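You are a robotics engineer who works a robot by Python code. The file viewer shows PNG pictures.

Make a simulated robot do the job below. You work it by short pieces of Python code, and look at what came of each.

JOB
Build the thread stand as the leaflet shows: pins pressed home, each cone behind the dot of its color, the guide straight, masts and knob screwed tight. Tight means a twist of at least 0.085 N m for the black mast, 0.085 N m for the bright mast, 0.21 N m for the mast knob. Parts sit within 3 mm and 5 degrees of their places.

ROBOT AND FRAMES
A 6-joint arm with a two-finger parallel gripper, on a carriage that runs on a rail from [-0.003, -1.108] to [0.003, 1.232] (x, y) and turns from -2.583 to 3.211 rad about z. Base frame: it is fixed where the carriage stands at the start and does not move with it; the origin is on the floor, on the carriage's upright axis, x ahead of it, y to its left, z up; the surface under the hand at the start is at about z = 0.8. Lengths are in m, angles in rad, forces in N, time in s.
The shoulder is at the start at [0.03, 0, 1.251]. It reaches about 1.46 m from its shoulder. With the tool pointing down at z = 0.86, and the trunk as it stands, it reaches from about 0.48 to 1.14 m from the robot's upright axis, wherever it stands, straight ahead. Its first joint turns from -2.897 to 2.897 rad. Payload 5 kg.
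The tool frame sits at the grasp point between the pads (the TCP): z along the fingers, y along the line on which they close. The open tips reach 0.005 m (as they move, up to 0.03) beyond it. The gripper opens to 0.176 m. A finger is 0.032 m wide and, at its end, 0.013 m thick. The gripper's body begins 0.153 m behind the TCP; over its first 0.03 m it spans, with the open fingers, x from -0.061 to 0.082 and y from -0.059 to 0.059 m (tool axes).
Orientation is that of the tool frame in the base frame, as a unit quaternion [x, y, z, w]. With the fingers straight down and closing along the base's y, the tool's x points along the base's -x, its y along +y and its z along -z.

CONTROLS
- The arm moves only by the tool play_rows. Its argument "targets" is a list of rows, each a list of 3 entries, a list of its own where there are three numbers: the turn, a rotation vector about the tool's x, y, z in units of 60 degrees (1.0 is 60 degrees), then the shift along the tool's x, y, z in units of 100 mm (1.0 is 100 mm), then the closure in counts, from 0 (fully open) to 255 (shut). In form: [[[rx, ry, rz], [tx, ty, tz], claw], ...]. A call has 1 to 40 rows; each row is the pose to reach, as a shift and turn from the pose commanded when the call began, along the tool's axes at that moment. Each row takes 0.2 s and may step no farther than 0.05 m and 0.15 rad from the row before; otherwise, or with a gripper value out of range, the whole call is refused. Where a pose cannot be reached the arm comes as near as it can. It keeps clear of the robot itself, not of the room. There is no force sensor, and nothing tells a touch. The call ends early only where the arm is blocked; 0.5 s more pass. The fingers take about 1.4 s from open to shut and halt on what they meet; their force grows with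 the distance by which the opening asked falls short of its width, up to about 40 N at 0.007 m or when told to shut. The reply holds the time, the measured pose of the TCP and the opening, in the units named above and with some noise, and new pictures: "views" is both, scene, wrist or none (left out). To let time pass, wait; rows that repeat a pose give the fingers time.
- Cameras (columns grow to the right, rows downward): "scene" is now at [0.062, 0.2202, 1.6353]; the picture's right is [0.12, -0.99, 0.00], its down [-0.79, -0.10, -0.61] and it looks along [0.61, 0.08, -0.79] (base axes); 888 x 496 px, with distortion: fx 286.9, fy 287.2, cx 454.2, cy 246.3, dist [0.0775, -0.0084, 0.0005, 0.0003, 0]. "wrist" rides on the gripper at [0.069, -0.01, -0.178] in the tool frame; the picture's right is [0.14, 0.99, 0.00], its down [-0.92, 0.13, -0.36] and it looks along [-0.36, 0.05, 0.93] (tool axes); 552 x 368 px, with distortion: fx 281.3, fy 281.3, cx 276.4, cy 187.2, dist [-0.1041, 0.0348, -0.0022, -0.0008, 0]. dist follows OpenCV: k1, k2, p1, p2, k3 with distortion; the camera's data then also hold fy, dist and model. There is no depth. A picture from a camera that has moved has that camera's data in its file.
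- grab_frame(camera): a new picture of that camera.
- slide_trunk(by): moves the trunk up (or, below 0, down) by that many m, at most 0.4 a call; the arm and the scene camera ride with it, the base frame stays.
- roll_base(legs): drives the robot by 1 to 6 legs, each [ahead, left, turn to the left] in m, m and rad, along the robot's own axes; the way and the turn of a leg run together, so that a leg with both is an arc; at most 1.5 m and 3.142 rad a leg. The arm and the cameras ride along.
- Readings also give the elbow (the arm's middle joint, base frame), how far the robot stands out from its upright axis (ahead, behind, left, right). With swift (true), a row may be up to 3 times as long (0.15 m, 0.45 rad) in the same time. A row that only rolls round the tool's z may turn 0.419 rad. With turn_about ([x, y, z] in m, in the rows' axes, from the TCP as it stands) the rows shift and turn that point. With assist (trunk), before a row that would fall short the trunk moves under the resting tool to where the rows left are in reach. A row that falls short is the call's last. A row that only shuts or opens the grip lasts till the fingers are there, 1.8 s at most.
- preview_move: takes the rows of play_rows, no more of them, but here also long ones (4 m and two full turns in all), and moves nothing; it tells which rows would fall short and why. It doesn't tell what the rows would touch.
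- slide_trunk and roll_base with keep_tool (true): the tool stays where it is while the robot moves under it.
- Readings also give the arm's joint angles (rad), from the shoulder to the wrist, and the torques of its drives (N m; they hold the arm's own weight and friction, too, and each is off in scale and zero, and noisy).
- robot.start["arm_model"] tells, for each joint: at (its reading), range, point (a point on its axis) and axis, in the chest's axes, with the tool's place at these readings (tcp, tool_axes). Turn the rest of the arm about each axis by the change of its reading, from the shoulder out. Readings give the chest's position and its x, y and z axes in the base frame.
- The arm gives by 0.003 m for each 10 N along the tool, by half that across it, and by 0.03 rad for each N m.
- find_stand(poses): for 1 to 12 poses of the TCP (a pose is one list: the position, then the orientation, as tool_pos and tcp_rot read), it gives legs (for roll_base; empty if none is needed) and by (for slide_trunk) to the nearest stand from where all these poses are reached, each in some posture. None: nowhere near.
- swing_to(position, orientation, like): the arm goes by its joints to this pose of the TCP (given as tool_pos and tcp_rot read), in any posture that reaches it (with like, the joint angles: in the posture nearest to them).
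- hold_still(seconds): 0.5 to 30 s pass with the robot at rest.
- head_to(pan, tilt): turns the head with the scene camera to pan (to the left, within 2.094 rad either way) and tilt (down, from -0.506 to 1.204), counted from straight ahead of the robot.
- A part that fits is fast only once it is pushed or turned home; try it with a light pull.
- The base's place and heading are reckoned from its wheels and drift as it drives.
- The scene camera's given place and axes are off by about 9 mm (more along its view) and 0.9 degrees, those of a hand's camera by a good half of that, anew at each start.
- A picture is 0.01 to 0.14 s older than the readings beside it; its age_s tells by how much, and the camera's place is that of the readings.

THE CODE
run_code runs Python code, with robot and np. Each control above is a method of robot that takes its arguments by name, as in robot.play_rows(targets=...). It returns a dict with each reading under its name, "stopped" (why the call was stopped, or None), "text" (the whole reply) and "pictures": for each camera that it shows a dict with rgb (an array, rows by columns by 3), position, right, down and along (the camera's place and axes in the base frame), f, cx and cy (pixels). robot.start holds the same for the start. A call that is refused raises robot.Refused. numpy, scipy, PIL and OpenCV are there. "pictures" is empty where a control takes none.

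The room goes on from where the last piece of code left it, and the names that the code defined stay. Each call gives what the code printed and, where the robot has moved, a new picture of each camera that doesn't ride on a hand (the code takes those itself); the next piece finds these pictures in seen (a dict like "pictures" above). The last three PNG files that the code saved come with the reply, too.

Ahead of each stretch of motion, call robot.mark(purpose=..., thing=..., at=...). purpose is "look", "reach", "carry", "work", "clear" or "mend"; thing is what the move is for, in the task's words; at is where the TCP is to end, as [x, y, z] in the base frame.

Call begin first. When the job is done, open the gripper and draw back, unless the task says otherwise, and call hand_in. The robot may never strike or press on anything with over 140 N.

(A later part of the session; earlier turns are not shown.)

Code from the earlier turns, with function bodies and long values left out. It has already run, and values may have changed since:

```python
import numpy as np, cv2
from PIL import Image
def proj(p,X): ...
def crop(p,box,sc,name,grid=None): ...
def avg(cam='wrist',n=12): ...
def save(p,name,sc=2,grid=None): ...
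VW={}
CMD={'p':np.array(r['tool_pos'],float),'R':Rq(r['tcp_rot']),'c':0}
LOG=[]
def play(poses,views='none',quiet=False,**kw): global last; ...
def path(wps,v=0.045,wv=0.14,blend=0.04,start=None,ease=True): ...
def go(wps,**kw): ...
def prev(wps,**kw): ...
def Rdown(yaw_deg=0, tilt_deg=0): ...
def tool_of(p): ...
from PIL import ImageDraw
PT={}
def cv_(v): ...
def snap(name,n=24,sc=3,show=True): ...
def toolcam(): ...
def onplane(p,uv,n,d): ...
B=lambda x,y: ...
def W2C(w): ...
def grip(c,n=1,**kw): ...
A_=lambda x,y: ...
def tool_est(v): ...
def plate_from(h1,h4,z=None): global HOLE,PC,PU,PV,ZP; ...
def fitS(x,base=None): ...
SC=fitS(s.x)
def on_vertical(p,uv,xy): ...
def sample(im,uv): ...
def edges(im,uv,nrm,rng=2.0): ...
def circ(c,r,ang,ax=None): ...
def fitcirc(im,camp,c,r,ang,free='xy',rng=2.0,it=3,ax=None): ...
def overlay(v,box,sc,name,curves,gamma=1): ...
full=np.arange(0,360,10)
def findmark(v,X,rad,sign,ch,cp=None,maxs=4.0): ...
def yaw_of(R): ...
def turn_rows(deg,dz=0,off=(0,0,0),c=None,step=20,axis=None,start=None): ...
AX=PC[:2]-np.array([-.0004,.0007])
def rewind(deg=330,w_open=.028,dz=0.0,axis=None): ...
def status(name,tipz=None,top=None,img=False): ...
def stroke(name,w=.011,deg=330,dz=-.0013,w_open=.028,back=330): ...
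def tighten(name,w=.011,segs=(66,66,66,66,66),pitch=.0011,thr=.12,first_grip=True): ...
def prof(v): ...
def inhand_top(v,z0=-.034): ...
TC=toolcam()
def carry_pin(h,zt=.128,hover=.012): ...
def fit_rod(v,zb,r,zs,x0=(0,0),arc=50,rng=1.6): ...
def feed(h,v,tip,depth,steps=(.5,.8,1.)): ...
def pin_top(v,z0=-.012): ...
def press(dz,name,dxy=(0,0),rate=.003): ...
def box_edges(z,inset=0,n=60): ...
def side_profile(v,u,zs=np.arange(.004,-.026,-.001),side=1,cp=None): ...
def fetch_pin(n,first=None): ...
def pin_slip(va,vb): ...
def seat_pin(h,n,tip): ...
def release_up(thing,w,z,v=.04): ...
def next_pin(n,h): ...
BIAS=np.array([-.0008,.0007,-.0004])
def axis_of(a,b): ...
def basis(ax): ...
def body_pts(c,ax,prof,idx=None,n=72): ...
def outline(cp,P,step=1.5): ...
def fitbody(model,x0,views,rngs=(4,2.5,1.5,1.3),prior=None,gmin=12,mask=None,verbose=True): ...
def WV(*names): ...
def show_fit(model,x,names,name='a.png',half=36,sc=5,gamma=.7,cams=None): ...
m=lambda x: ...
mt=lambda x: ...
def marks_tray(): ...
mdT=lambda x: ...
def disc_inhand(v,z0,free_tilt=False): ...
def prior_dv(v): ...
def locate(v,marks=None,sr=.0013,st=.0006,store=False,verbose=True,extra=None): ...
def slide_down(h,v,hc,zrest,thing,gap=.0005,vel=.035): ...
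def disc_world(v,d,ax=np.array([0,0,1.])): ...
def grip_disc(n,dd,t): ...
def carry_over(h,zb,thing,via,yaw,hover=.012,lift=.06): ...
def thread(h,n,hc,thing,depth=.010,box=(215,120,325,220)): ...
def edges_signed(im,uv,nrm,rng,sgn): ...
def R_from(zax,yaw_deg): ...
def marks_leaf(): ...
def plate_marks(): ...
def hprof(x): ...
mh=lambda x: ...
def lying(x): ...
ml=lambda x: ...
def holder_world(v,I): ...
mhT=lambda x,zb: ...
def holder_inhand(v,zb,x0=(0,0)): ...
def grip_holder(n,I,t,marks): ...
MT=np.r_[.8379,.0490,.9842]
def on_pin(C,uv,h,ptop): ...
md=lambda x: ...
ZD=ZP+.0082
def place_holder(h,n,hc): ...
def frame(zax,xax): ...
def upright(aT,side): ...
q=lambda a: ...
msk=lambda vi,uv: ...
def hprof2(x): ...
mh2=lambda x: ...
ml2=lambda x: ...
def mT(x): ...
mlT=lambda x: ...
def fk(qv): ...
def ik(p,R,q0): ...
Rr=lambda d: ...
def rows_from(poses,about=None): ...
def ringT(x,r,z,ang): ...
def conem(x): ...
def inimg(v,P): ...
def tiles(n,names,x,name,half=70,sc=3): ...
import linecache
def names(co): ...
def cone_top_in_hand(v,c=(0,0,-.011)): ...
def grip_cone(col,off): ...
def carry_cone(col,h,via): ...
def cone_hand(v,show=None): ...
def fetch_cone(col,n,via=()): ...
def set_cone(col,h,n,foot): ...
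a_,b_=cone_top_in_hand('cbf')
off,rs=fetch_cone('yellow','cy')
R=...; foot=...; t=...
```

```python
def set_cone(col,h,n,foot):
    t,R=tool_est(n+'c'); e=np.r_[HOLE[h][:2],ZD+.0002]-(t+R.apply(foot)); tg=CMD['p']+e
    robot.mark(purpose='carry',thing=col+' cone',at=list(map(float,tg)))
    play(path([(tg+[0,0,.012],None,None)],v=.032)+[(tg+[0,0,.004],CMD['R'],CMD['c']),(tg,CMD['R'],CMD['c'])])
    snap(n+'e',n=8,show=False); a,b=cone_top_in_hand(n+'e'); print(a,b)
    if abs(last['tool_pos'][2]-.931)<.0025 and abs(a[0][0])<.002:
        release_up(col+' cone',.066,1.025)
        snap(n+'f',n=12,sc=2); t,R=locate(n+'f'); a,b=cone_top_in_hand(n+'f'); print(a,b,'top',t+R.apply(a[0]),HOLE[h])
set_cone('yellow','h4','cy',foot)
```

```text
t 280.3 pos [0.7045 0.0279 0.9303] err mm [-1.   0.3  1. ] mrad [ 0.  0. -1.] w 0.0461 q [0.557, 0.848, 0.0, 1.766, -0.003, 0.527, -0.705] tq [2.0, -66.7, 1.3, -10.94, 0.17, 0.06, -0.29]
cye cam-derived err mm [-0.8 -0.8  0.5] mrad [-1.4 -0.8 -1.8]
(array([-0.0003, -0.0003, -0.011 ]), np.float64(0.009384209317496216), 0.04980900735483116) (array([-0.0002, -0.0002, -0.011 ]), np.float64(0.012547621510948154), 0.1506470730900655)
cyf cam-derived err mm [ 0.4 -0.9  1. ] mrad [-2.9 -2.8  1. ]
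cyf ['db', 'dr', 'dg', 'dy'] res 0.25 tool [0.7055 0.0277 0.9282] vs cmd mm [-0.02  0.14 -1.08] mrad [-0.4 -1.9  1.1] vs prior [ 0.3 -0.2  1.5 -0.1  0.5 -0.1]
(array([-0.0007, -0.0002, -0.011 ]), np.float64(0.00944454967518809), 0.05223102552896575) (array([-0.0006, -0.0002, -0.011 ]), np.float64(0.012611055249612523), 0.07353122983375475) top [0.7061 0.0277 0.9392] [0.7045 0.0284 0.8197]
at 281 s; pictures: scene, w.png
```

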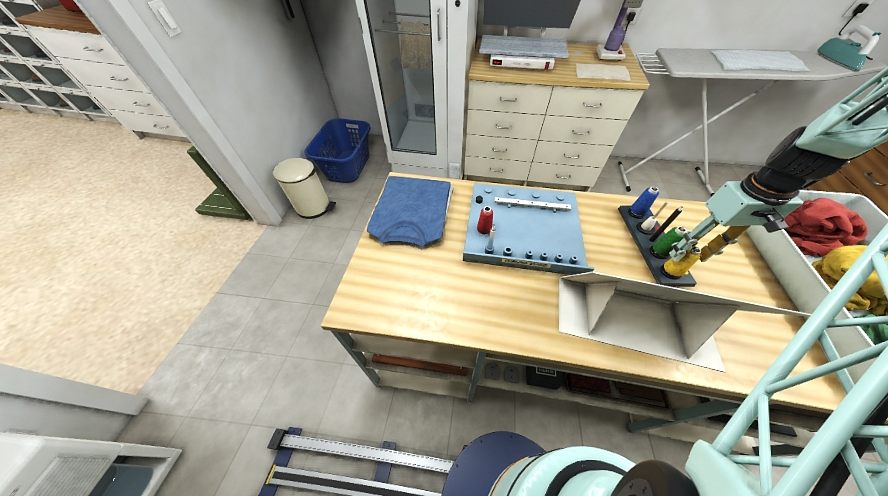

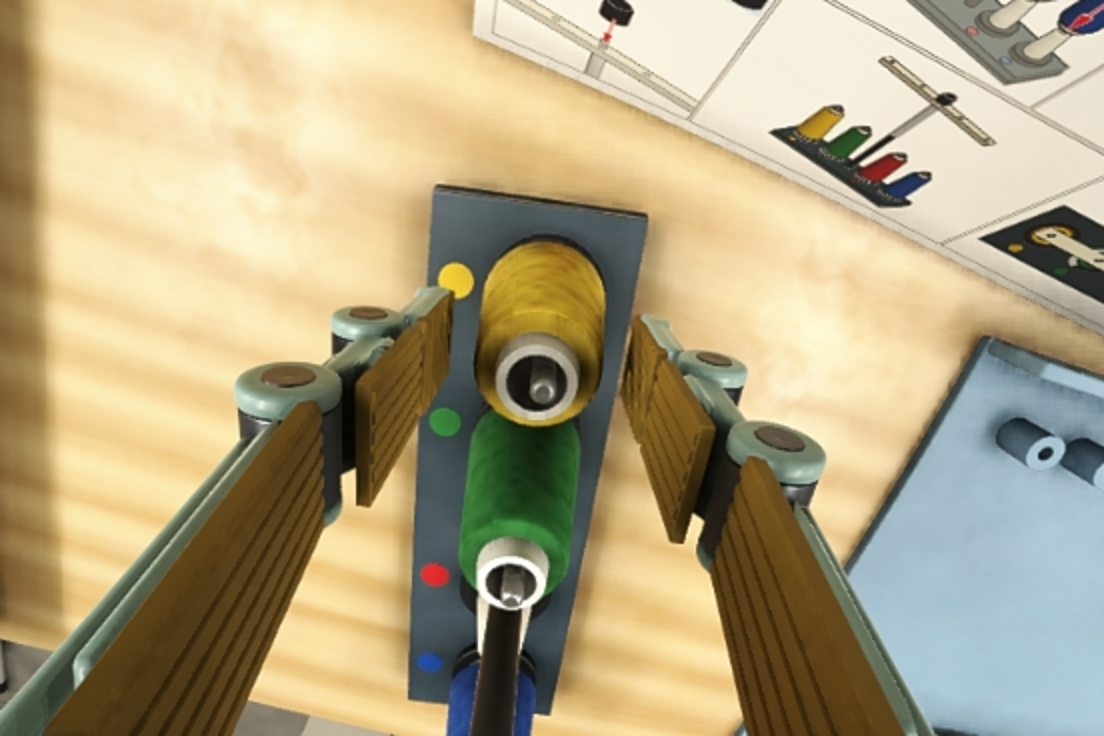

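```python
off,rs=fetch_cone('red','cr')
if abs(off[0])<.003 and abs(off[1])<.003 and rs<.2:
    grip_cone('red',off)
    if .04<last['gripper_width']<.05:
        carry_cone('red','h2',[(.86,.36,1.05),(.888,.13,1.075)])
        snap('crc',n=12,sc=2); t,R=locate('crc'); top,ax=cone_hand('crc'); foot=top+ax*.1125; print('foot',t+R.apply(foot),HOLE['h2'])
```

```text
t 285.7 pos [0.8074 0.6461 0.9097] err mm [-0.7  0.1 -0.7] mrad [-2.1  1.8 -1. ] w 0.0657 q [-0.251, 0.883, 0.0, 1.74, -0.005, 0.52, 0.103] tq [1.58, -69.34, 1.02, -9.82, 0.44, 0.4, -0.16]
cra cam-derived err mm [-0.8 -0.2 -0.6] mrad [-3.   0.1  0.2]
(array([-0.0003, -0.0012, -0.011 ]), np.float64(0.009409879621765264), 0.09812690426762663) (array([-0.0002, -0.0012, -0.011 ]), np.float64(0.012605945080755548), 0.08016230843641023)
t 286.7 pos [0.8073 0.6441 0.9101] err mm [-0.9 -0.7 -0.3] mrad [ 0.  0. -1.] w 0.0468 q [-0.25, 0.881, 0.0, 1.74, -0.005, 0.52, 0.103] tq [0.93, -68.63, 0.96, -9.7, 0.14, 0.41, -0.16]
t 290.5 pos [0.8928 0.0562 1.067 ] err mm [-0.2 -0.8  1.4] mrad [-6.  -0.5  1. ] w 0.0468 q [0.424, 0.885, 0.0, 1.286, -0.005, 0.969, -0.574] tq [2.11, -76.45, 0.09, -16.47, 0.18, 0.35, -0.24]
crc cam-derived err mm [ 0.4 -0.9  0.5] mrad [-5.2 -0.7  0.1]
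crc ['dr', 'dg'] res 0.03 tool [0.8933 0.0572 1.0656] vs cmd mm [ 0.21  0.15 -0.06] mrad [-4.1 -0.9  0. ] vs prior [ 0.9 -0.  -0.2  0.   0.8 -0.1]
crc top [ -0.2533  -0.2605 -11.    ] lean deg [0.225  0.0844]
foot [0.8932 0.0566 0.9641] [0.8922 0.0577 0.8197]
at 291 s; pictures: scene, w.png
```

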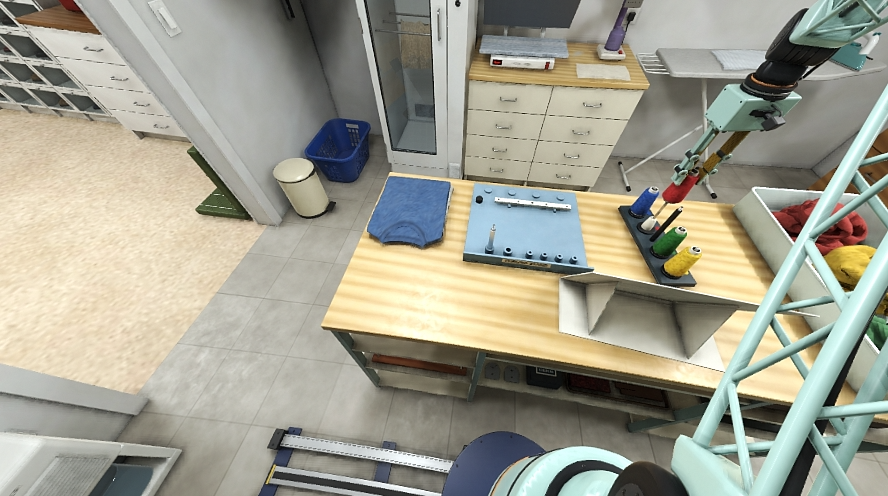

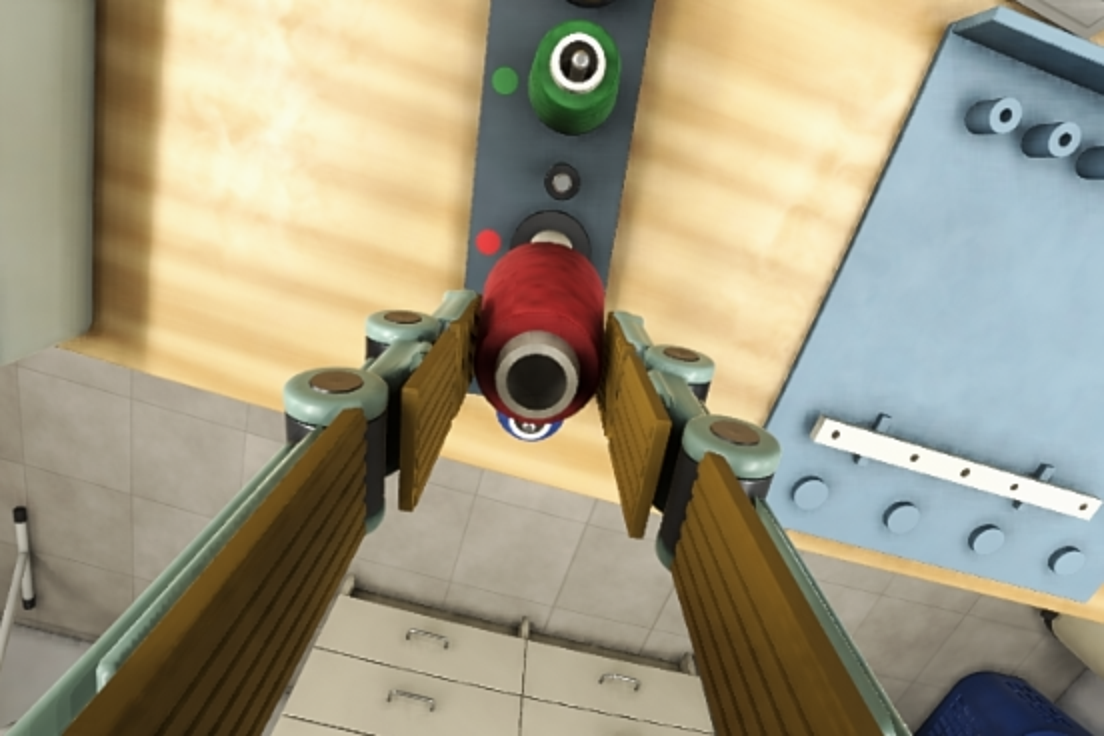

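```python
set_cone('red','h2','cr',foot)
```

```text
t 292.4 pos [0.8914 0.0583 0.9312] err mm [-0.7  0.2  1.5] mrad [-4.1  1.7  1. ] w 0.0468 q [0.424, 1.011, 0.0, 1.33, -0.003, 0.801, -0.572] tq [1.56, -77.97, 0.27, -14.39, 0.25, 0.28, -0.26]
cre cam-derived err mm [-0.4  0.8  0.6] mrad [-1.4 -1.   0.4]
(array([-0.0003, -0.0003, -0.011 ]), np.float64(0.009427367454645922), 0.05003912317724346) (array([-0.0002, -0.0003, -0.011 ]), np.float64(0.012567875855305449), 0.09611829088606352)
crf cam-derived err mm [-0.4  0.8  0.4] mrad [-1.5 -1.2  0.5]
crf ['db', 'dr', 'dg'] res 0.68 tool [0.8919 0.0589 0.9298] vs cmd mm [-0.25  0.75  0.09] mrad [-2.2  0.4  0.1] vs prior [-0.1  0.5 -0.3  0.2  0.1  0.1]
(array([-0.0003, -0.0003, -0.011 ]), np.float64(0.00940562846953469), 0.04915261834865431) (array([-0.0002, -0.0004, -0.011 ]), np.float64(0.012591964153958404), 0.12326368299187582) top [0.8922 0.0586 0.9408] [0.8922 0.0577 0.8197]
at 293 s; pictures: scene, w.png
```

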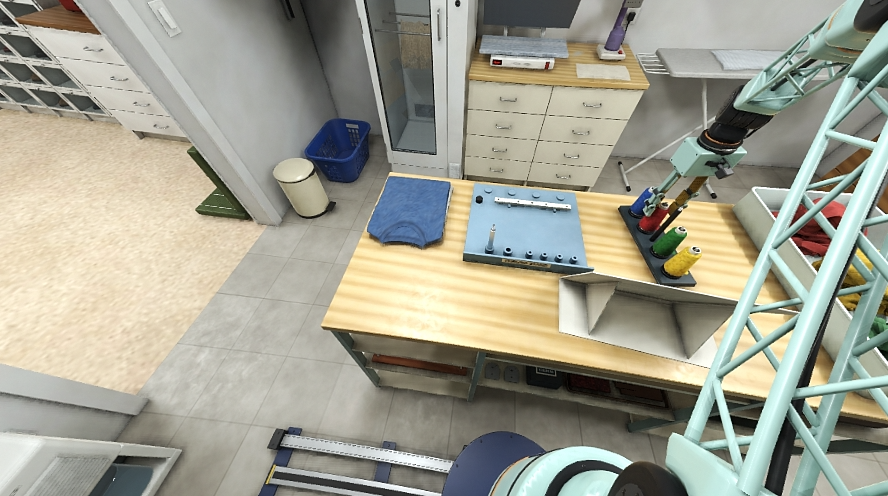

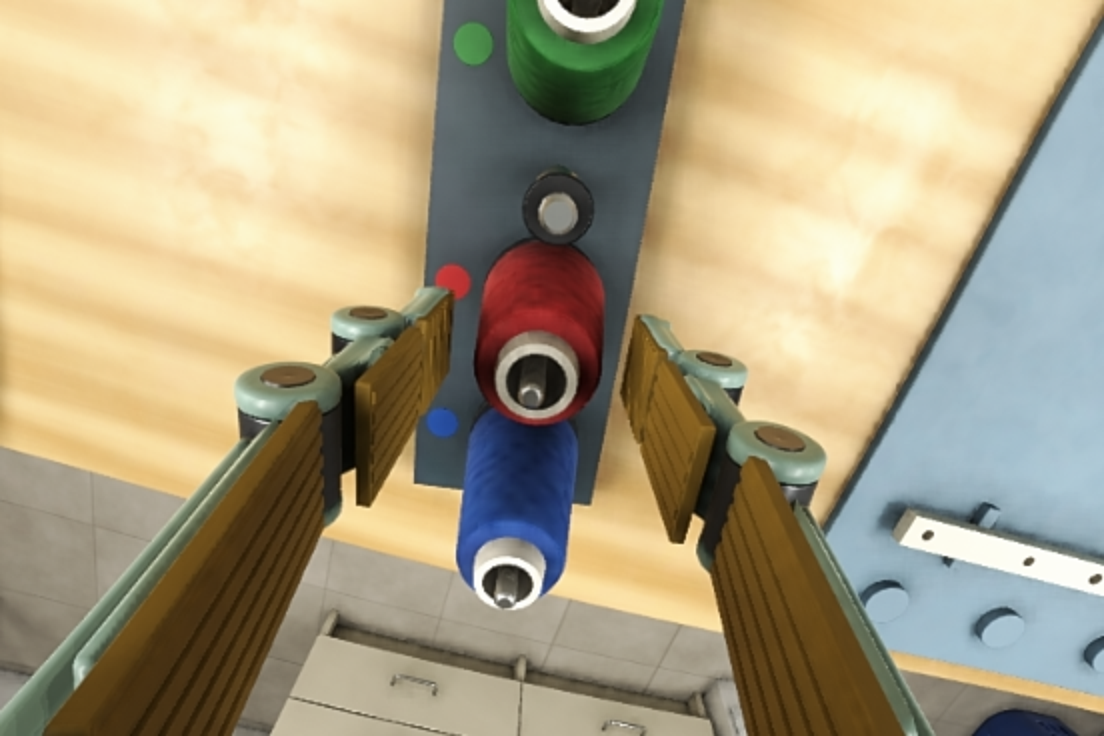

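```python
save(VW['leaf'],'a.png',3); save(VW['cyc'],'b.png',3)
```

```text
at 293 s; pictures: a.png, b.png
```

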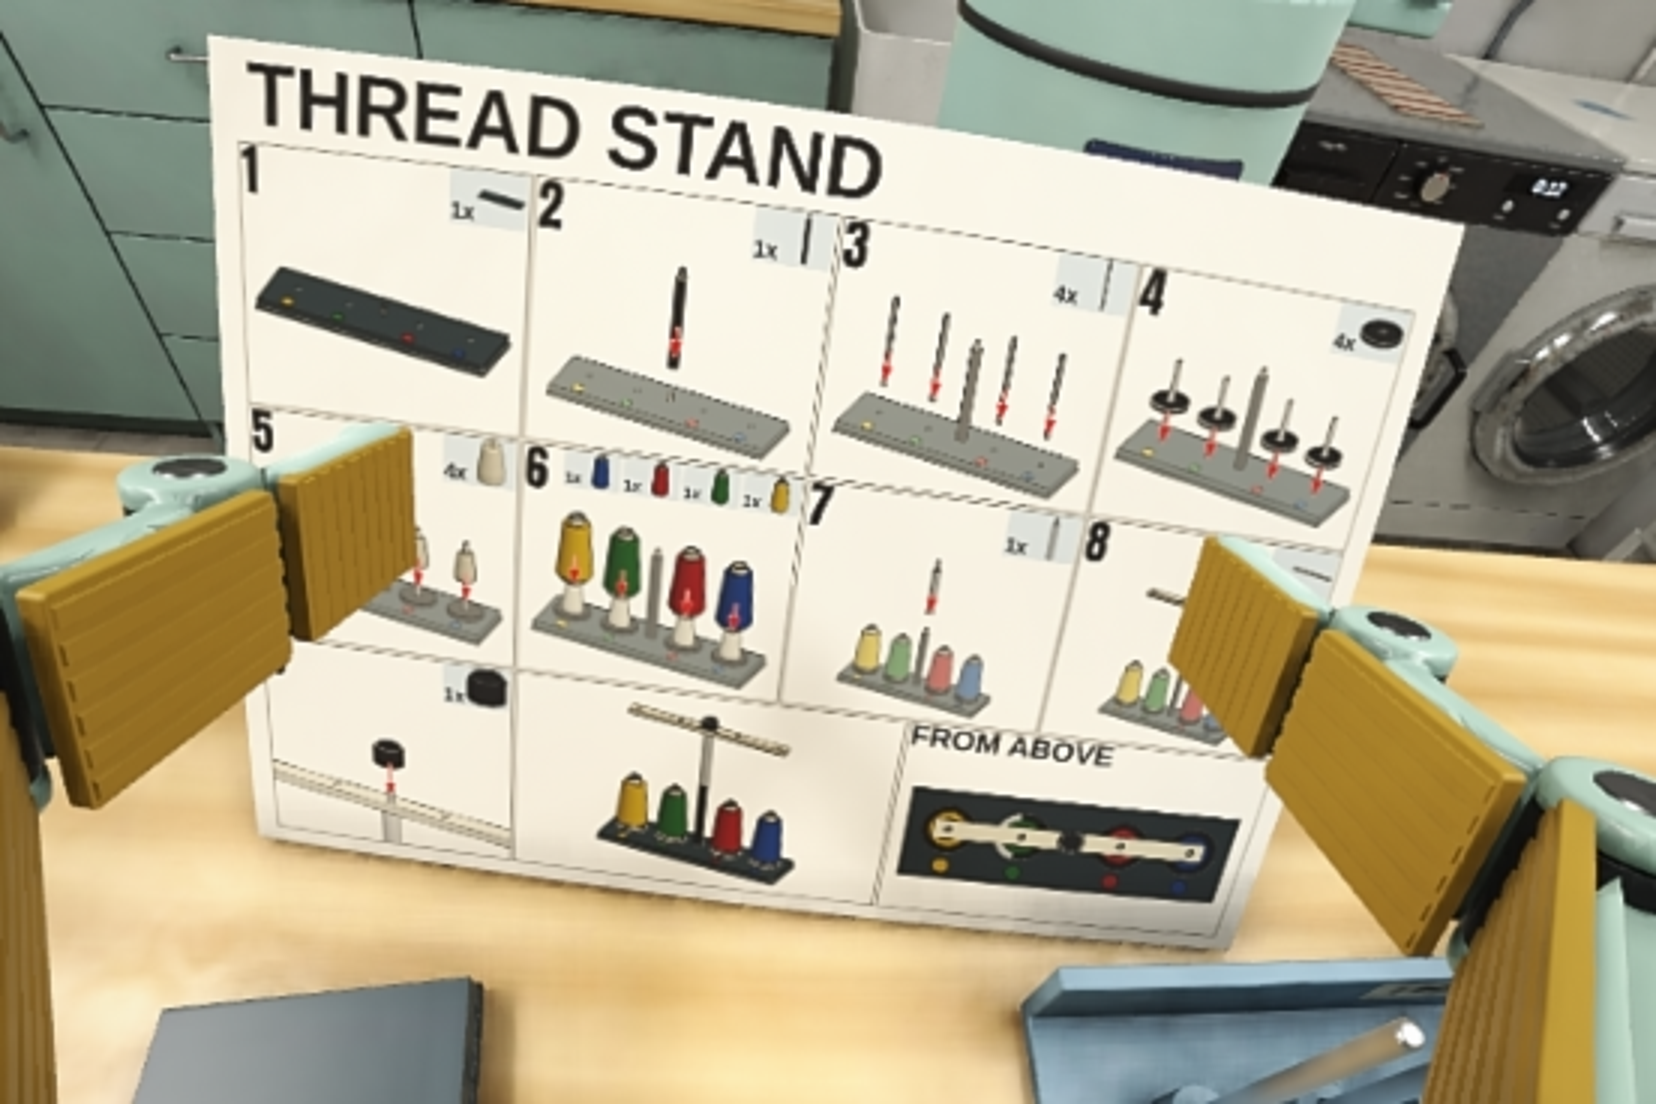

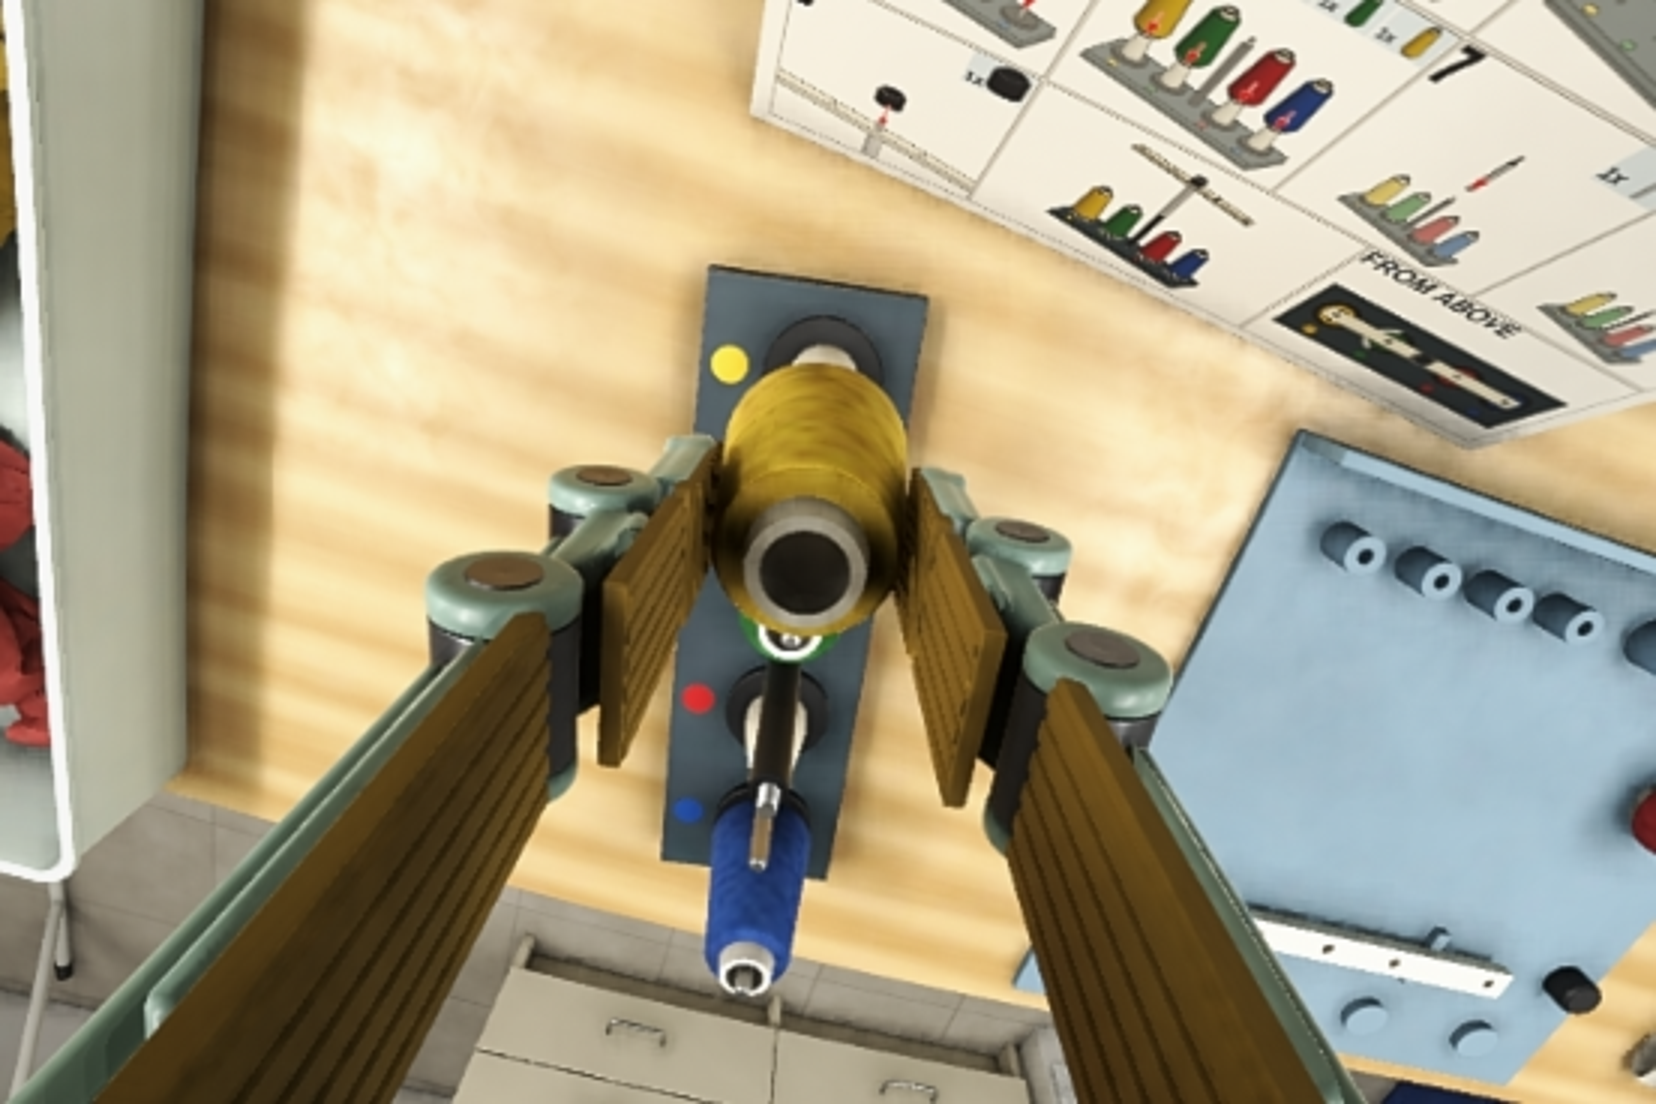

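```python
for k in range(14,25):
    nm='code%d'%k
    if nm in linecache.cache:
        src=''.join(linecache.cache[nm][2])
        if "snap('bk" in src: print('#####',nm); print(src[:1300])
for c_,r__ in LOG[:32]: print(np.round(c_['p'],4),round(yaw_of(c_['R']),1),round(c_['c']),r__['tool_pos'],r__['gripper_width'],r__['joint angles'][6],r__['joint torques'][1])
```

```text
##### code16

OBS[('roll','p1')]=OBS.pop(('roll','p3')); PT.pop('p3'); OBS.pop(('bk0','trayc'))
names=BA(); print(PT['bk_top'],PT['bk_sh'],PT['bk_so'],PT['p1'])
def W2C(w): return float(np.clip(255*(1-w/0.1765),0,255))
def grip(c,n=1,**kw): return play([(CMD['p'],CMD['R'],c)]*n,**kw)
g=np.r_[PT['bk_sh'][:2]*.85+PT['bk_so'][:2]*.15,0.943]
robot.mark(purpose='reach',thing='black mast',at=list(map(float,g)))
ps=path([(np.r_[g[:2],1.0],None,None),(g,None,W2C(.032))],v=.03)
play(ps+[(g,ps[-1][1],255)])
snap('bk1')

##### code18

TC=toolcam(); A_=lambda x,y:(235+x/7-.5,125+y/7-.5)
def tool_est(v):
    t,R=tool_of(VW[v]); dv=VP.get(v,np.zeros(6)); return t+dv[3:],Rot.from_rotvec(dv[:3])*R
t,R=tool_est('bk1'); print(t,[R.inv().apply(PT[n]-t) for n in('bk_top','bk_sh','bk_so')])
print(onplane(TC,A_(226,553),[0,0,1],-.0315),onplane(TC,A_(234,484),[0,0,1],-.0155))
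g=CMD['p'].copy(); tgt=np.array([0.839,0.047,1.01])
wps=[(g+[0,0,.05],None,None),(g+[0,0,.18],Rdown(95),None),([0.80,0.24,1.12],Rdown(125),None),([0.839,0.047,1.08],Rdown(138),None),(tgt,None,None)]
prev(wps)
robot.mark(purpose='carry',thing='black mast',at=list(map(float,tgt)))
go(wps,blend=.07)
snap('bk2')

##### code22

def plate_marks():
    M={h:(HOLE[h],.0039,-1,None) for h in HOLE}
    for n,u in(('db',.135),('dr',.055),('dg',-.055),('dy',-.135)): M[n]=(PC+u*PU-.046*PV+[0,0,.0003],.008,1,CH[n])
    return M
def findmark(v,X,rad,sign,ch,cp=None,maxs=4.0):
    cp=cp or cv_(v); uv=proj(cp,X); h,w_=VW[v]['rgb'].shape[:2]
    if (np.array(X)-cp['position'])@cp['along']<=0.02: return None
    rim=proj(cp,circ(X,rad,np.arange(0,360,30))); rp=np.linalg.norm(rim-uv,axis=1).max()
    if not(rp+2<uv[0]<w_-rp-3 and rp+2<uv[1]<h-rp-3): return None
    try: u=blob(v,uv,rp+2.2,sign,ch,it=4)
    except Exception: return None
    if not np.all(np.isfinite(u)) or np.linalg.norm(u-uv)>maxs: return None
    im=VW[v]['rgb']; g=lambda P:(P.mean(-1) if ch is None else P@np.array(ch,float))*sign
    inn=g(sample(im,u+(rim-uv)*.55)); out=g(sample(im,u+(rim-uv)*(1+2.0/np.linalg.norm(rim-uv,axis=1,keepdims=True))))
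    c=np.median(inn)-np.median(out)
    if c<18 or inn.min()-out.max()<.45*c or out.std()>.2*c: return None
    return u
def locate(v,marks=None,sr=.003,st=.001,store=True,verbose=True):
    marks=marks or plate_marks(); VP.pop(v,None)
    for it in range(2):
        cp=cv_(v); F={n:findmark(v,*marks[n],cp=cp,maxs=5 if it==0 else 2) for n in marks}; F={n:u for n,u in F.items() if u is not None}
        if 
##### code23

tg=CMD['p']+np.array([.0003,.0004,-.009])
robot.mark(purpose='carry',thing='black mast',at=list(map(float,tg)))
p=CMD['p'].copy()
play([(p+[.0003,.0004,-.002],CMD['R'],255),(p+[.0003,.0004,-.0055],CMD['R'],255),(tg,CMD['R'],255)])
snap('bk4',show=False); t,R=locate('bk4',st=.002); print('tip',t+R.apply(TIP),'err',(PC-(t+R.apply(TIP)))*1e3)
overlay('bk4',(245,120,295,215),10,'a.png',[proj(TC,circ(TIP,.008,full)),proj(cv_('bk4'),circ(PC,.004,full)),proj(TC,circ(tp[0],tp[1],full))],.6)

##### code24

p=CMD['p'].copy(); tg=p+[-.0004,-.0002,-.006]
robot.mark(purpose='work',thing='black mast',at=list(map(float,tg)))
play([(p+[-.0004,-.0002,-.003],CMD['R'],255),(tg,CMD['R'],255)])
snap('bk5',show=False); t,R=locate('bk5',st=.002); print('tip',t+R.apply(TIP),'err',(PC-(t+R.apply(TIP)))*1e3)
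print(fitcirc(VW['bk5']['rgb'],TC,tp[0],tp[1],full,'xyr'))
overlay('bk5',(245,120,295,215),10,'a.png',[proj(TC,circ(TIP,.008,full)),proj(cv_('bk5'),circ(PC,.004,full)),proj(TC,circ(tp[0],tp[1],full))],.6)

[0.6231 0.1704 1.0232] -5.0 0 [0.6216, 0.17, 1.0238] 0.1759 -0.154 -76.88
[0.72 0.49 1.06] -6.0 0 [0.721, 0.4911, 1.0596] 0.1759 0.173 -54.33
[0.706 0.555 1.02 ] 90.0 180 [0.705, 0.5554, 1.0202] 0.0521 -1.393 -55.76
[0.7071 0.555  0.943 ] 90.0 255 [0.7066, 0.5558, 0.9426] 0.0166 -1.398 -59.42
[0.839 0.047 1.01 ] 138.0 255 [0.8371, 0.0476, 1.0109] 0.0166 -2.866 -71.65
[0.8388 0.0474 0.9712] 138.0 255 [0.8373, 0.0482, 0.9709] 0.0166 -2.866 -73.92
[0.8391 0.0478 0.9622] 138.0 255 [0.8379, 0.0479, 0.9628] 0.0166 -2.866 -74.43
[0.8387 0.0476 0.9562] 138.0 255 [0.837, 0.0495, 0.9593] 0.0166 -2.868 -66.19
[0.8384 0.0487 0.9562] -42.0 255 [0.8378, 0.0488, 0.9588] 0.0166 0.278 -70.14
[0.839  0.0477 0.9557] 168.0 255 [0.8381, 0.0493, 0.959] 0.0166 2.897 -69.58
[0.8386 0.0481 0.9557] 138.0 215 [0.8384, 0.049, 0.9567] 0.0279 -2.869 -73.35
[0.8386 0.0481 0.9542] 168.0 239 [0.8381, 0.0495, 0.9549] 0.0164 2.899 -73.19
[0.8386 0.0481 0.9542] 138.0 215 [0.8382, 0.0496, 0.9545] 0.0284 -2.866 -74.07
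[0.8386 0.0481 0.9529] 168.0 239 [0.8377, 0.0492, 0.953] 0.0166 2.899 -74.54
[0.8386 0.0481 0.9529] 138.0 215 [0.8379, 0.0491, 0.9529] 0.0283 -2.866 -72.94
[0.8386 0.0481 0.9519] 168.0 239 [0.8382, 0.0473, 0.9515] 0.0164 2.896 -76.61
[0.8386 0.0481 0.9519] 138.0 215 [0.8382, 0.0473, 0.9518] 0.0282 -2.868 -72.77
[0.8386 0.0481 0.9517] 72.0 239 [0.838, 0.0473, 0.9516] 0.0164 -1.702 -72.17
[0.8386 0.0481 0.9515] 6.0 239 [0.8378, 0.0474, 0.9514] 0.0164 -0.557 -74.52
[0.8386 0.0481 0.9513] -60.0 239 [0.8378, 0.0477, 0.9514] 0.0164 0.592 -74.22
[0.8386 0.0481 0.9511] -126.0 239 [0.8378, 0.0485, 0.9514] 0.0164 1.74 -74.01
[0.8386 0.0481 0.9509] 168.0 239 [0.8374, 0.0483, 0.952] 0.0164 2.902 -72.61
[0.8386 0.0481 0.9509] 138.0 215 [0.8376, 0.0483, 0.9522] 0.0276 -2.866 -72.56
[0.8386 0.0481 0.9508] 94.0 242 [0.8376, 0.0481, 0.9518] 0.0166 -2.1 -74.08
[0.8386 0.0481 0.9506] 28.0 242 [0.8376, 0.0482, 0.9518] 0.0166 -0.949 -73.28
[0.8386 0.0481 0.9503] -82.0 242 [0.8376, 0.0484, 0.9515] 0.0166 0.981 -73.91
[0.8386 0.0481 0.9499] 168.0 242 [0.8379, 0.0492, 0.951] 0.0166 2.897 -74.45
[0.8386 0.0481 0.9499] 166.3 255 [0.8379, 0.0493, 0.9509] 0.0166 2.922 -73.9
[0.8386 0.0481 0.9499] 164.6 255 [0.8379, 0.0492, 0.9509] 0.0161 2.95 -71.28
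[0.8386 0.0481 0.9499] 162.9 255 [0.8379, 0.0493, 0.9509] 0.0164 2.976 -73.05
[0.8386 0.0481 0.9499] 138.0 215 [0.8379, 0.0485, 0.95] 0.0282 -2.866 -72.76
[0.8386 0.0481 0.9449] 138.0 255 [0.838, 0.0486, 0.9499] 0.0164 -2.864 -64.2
at 293 s; pictures: none, as the robot has not moved
```

```python
pz=CMD['p'].copy(); gb=np.r_[PT['br_sh'][:2]*.85+PT['br_so'][:2]*.15,0.913]-BIAS+[0,.0007,0]
wps=[(np.r_[pz[:2],1.03],None,None),(gb+[0,0,.125],Rdown(90),W2C(.034)),(gb+[0,0,.07],None,None)]
ps=path(wps,blend=.04)+[(gb+[0,0,dz],Rdown(90),W2C(.034)) for dz in(.045,.022,.007,0)]
print(len(ps),robot.preview_move(targets=rows_from(ps))['text'])
robot.mark(purpose='reach',thing='bright mast',at=list(map(float,gb)))
play(ps); snap('br0',n=16,sc=2)
t,R=tool_of(VW['br0']); print([R.inv().apply(PT[n]-t) for n in('br_top','br_sh','br_so')])
overlay('br0',(235,130,305,220),10,'a.png',[proj(TC,circ(np.array([0,0,-.0145]),.008,full)),proj(TC,circ(np.array([0,0,-.0386]),.004,full)),proj(TC,circ(np.array([0,0,.083]),.008,full))],.8)
```

```text
22 every row is in reach
t 298.0 pos [0.7073 0.6191 0.9138] err mm [-0.9 -1.9  0.4] mrad [-4.2  4.2  0. ] w 0.0351 q [-0.251, 0.798, 0.0, 1.991, -0.01, 0.356, -1.306] tq [1.57, -60.26, 0.52, -6.91, 0.24, 0.31, -0.31]
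br0 cam-derived err mm [ 0.5 -0.9  0.2] mrad [-4.3  2.4 -0.8]
[array([-0.0009,  0.0013, -0.038 ]), array([-0.0007,  0.0013, -0.0139]), array([-0.002 ,  0.0011,  0.0838])]
at 298 s; pictures: scene, w.png, a.png
```

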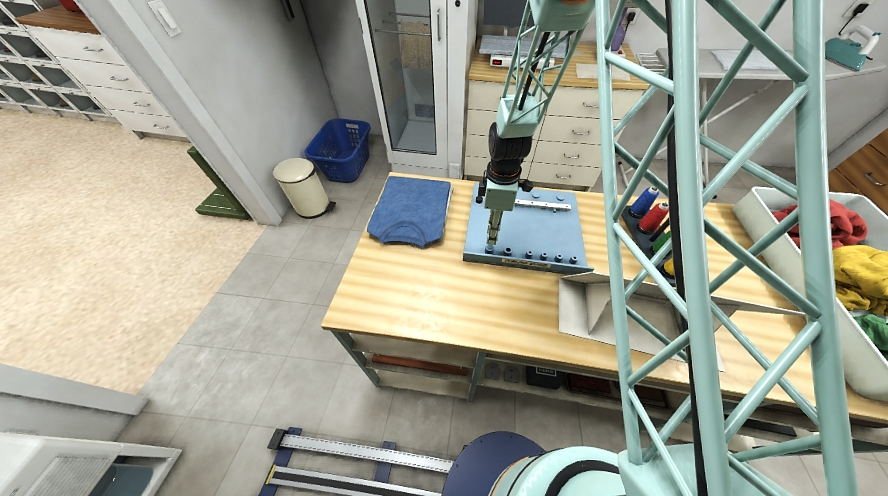

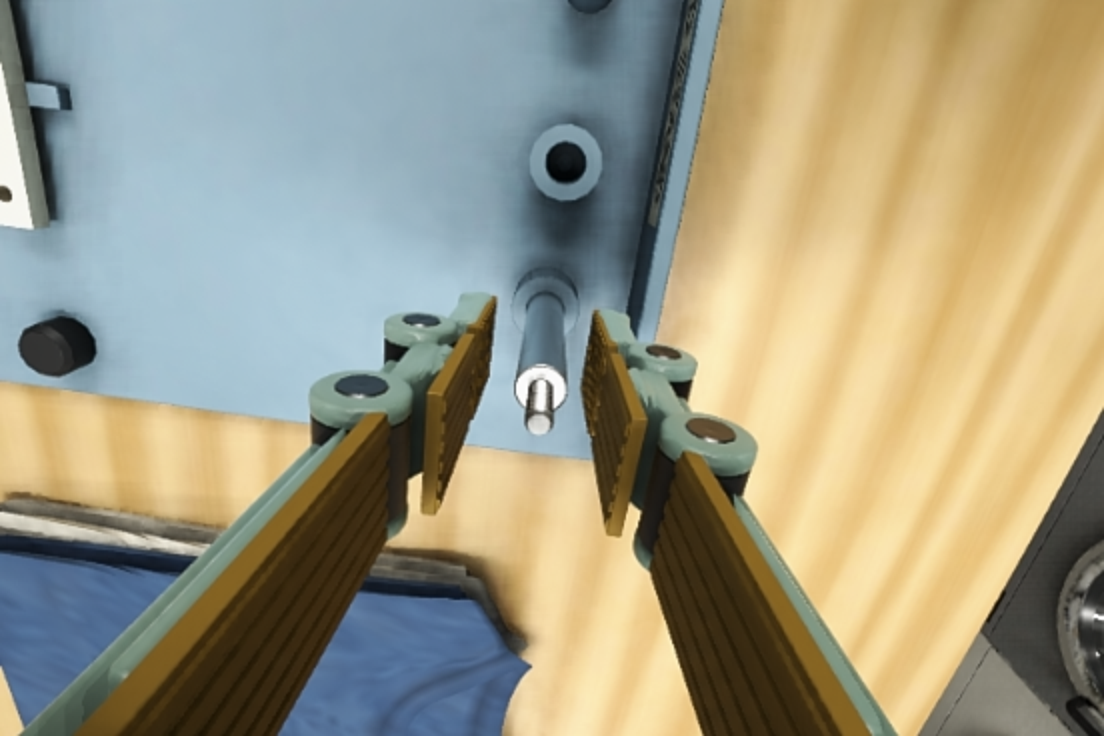

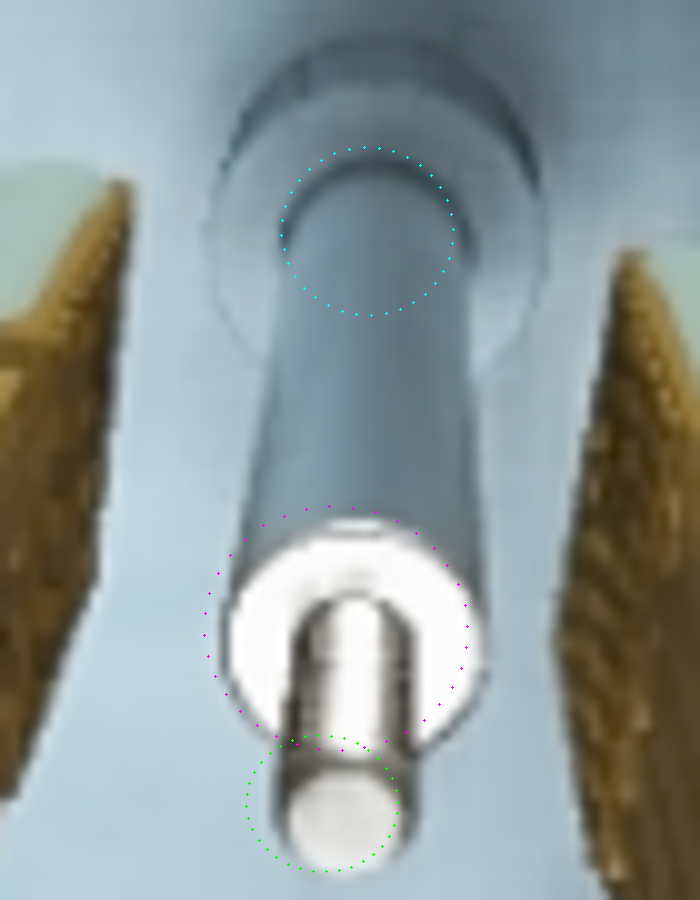

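```python
gp=CMD['p']+CMD['R'].apply([-.0009,.0011,0])
robot.mark(purpose='reach',thing='bright mast',at=list(map(float,gp)))
play([(gp,CMD['R'],W2C(.026)),(gp,CMD['R'],255)])
snap('br1',n=12,show=False)
if .014<last['gripper_width']<.019:
    tg=np.r_[AX[:2],1.1005]
    wps=[(gp+[0,0,.07],None,None),(np.array([.785,.30,1.10]),Rdown(120),None),(tg+[0,.004,.035],Rdown(138),None),(tg,None,None)]
    prev(wps,blend=.04)
    robot.mark(purpose='carry',thing='bright mast',at=list(map(float,tg)))
    go(wps,blend=.04)
    snap('br2',n=24,sc=2); t,R=locate('br2'); VW['Sb2']=avg('scene',12)
    cs=[proj(TC,circ(np.array([0,0,-.0140]),.008,full)),proj(TC,circ(np.array([0,0,-.0381]),.004,full)),proj(TC,circ(np.array([0,0,.105]),.008,full)),proj(cv_('br2'),circ(MT,.004,full)),proj(cv_('br2'),circ(MT-[0,0,.0152],.008,full))]
    overlay('br2',(235,115,305,220),9,'a.png',cs,.8)
```

```text
t 298.6 pos [0.7066 0.6204 0.9136] err mm [-0.5 -1.5  0.2] mrad [-4.2  1.4  0. ] w 0.0165 q [-0.253, 0.798, 0.0, 1.993, -0.009, 0.354, -1.306] tq [1.78, -60.55, 0.85, -8.01, 0.25, 0.31, -0.36]
br1 cam-derived err mm [-0.4 -0.4 -0.2] mrad [-4.3  3.  -1. ]
17 every row is in reach
t 302.5 pos [0.8388 0.0466 1.1029] err mm [ 0.2 -1.5  2.4] mrad [-0.  -0.   2.9] w 0.0165 q [0.461, 0.792, 0.0, 1.41, 0.0, 0.939, -2.866] tq [1.62, -70.06, 0.67, -16.63, 0.14, 0.45, -0.32]
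br2 cam-derived err mm [-0.3  0.9 -0.8] mrad [ 1.6 -0.5  1.2]
br2 ['db', 'dr', 'dg', 'dy', 'Lr', 'Lk'] res 0.16 tool [0.8386 0.0476 1.1003] vs cmd mm [-0.04 -0.55 -0.21] mrad [ 1.  -0.6  0.6] vs prior [-0.4 -0.  -1.  -0.1 -0.4 -0.1]
at 302 s; pictures: scene, w.png, a.png
```

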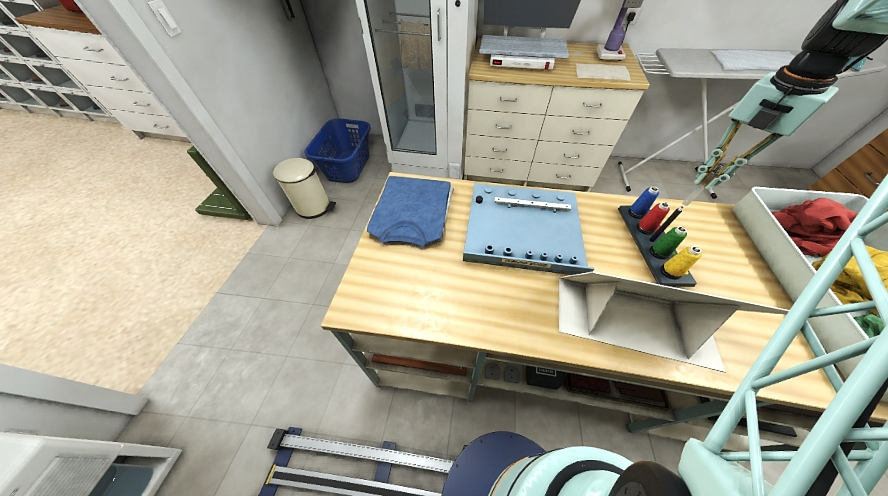

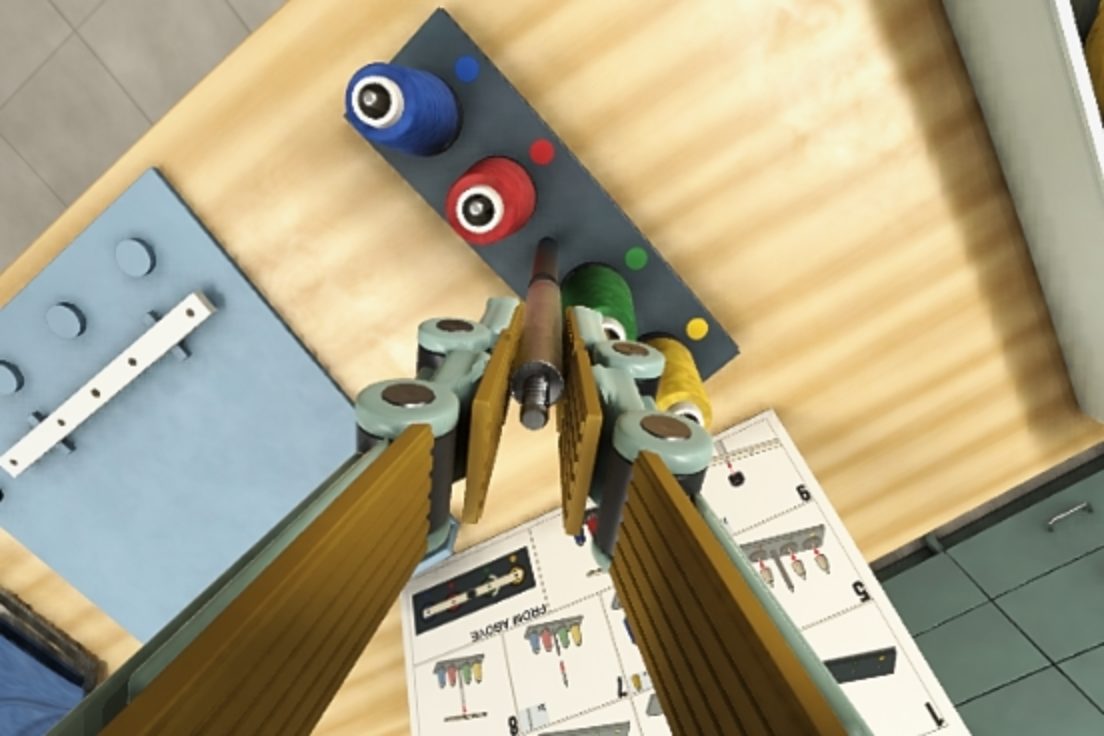

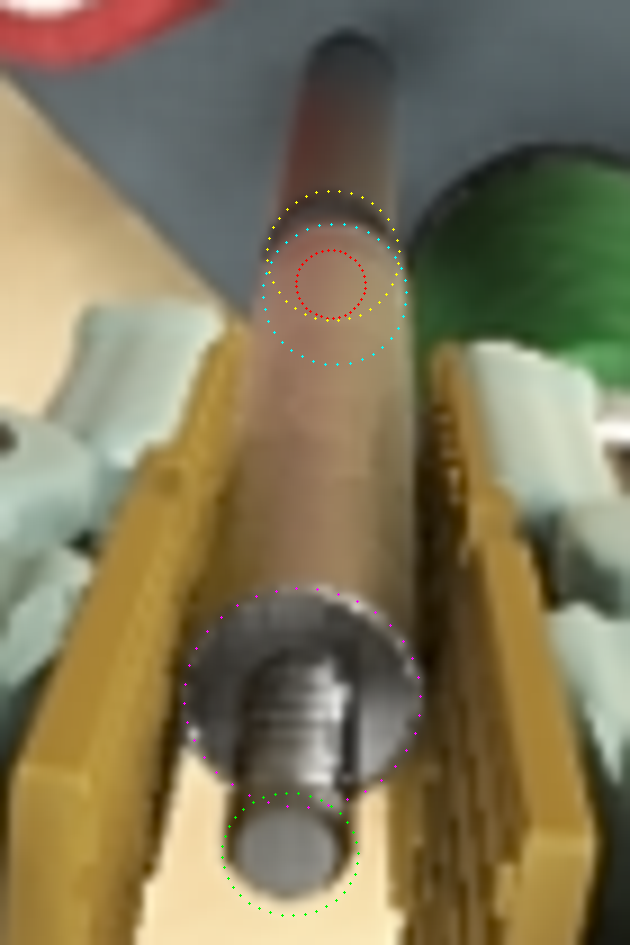

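```python
im=VW['br2']['rgb']
ft=fitcirc(im,TC,[0,0,.105],.008,np.arange(-55,56,5),'xy',rng=1.4); print('foot',ft)
ft2=fit_rod('br2',.105,.008,np.linspace(.07,.1,8),rng=1.3); print('rod',ft2)
sh=fitcirc(im,TC,[0,0,-.014],.008,np.arange(-100,101,5),'xy',rng=1.4); print('shoulder',sh)
tpb=fitcirc(im,TC,[0,0,-.0381],.003,full,'xyr',rng=1.4); print('top',tpb)
t,R=tool_est('br2'); bs=R.inv().apply(MT-[0,0,.0152]-t); print('black shoulder pred in tool',bs,'stud top',R.inv().apply(MT-t))
bsf=fitcirc(im,TC,bs,.008,np.arange(-60,61,5),'xy',rng=1.2); print('black sh fit',bsf)
overlay('br2',(258,125,286,160),26,'a.png',[proj(TC,circ(ft[0],.008,full)),proj(TC,circ(bsf[0],.008,full)),proj(TC,circ(bs,.008,full))],.7)
Is=crop(255*(VW['Sb2']['rgb']/255)**.7,(665,180,710,225),20,'b.png'); d=ImageDraw.Draw(Is)
for P_ in (circ(t+R.apply(ft[0]),.008,full),circ(MT,.004,full),circ(MT-[0,0,.0152],.008,full)):
    for u in proj(SC,P_): X_,Y_=(u[0]-665+.5)*20,(u[1]-180+.5)*20; d.ellipse([X_-1,Y_-1,X_+1,Y_+1],fill=(255,0,255))
Is.save('b.png')
```

```text
foot (array([ 0.0003, -0.    ,  0.105 ]), 0.008, 0.13959617131031604)
rod (array([ 0.0003, -0.    ,  0.105 ]), np.float64(0.15))
shoulder (array([-0.0004, -0.0007, -0.014 ]), 0.008, 0.19327715435809495)
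top (array([ 0.    , -0.0001, -0.0381]), np.float64(0.0032360601373936228), 0.4190128740884166)
black shoulder pred in tool [-0.0014 -0.0005  0.1313] stud top [-0.0014 -0.0005  0.1161]
black sh fit (array([-0.0016, -0.0012,  0.1313]), 0.008, 0.1416704182901224)
at 302 s; pictures: a.png, b.png
```

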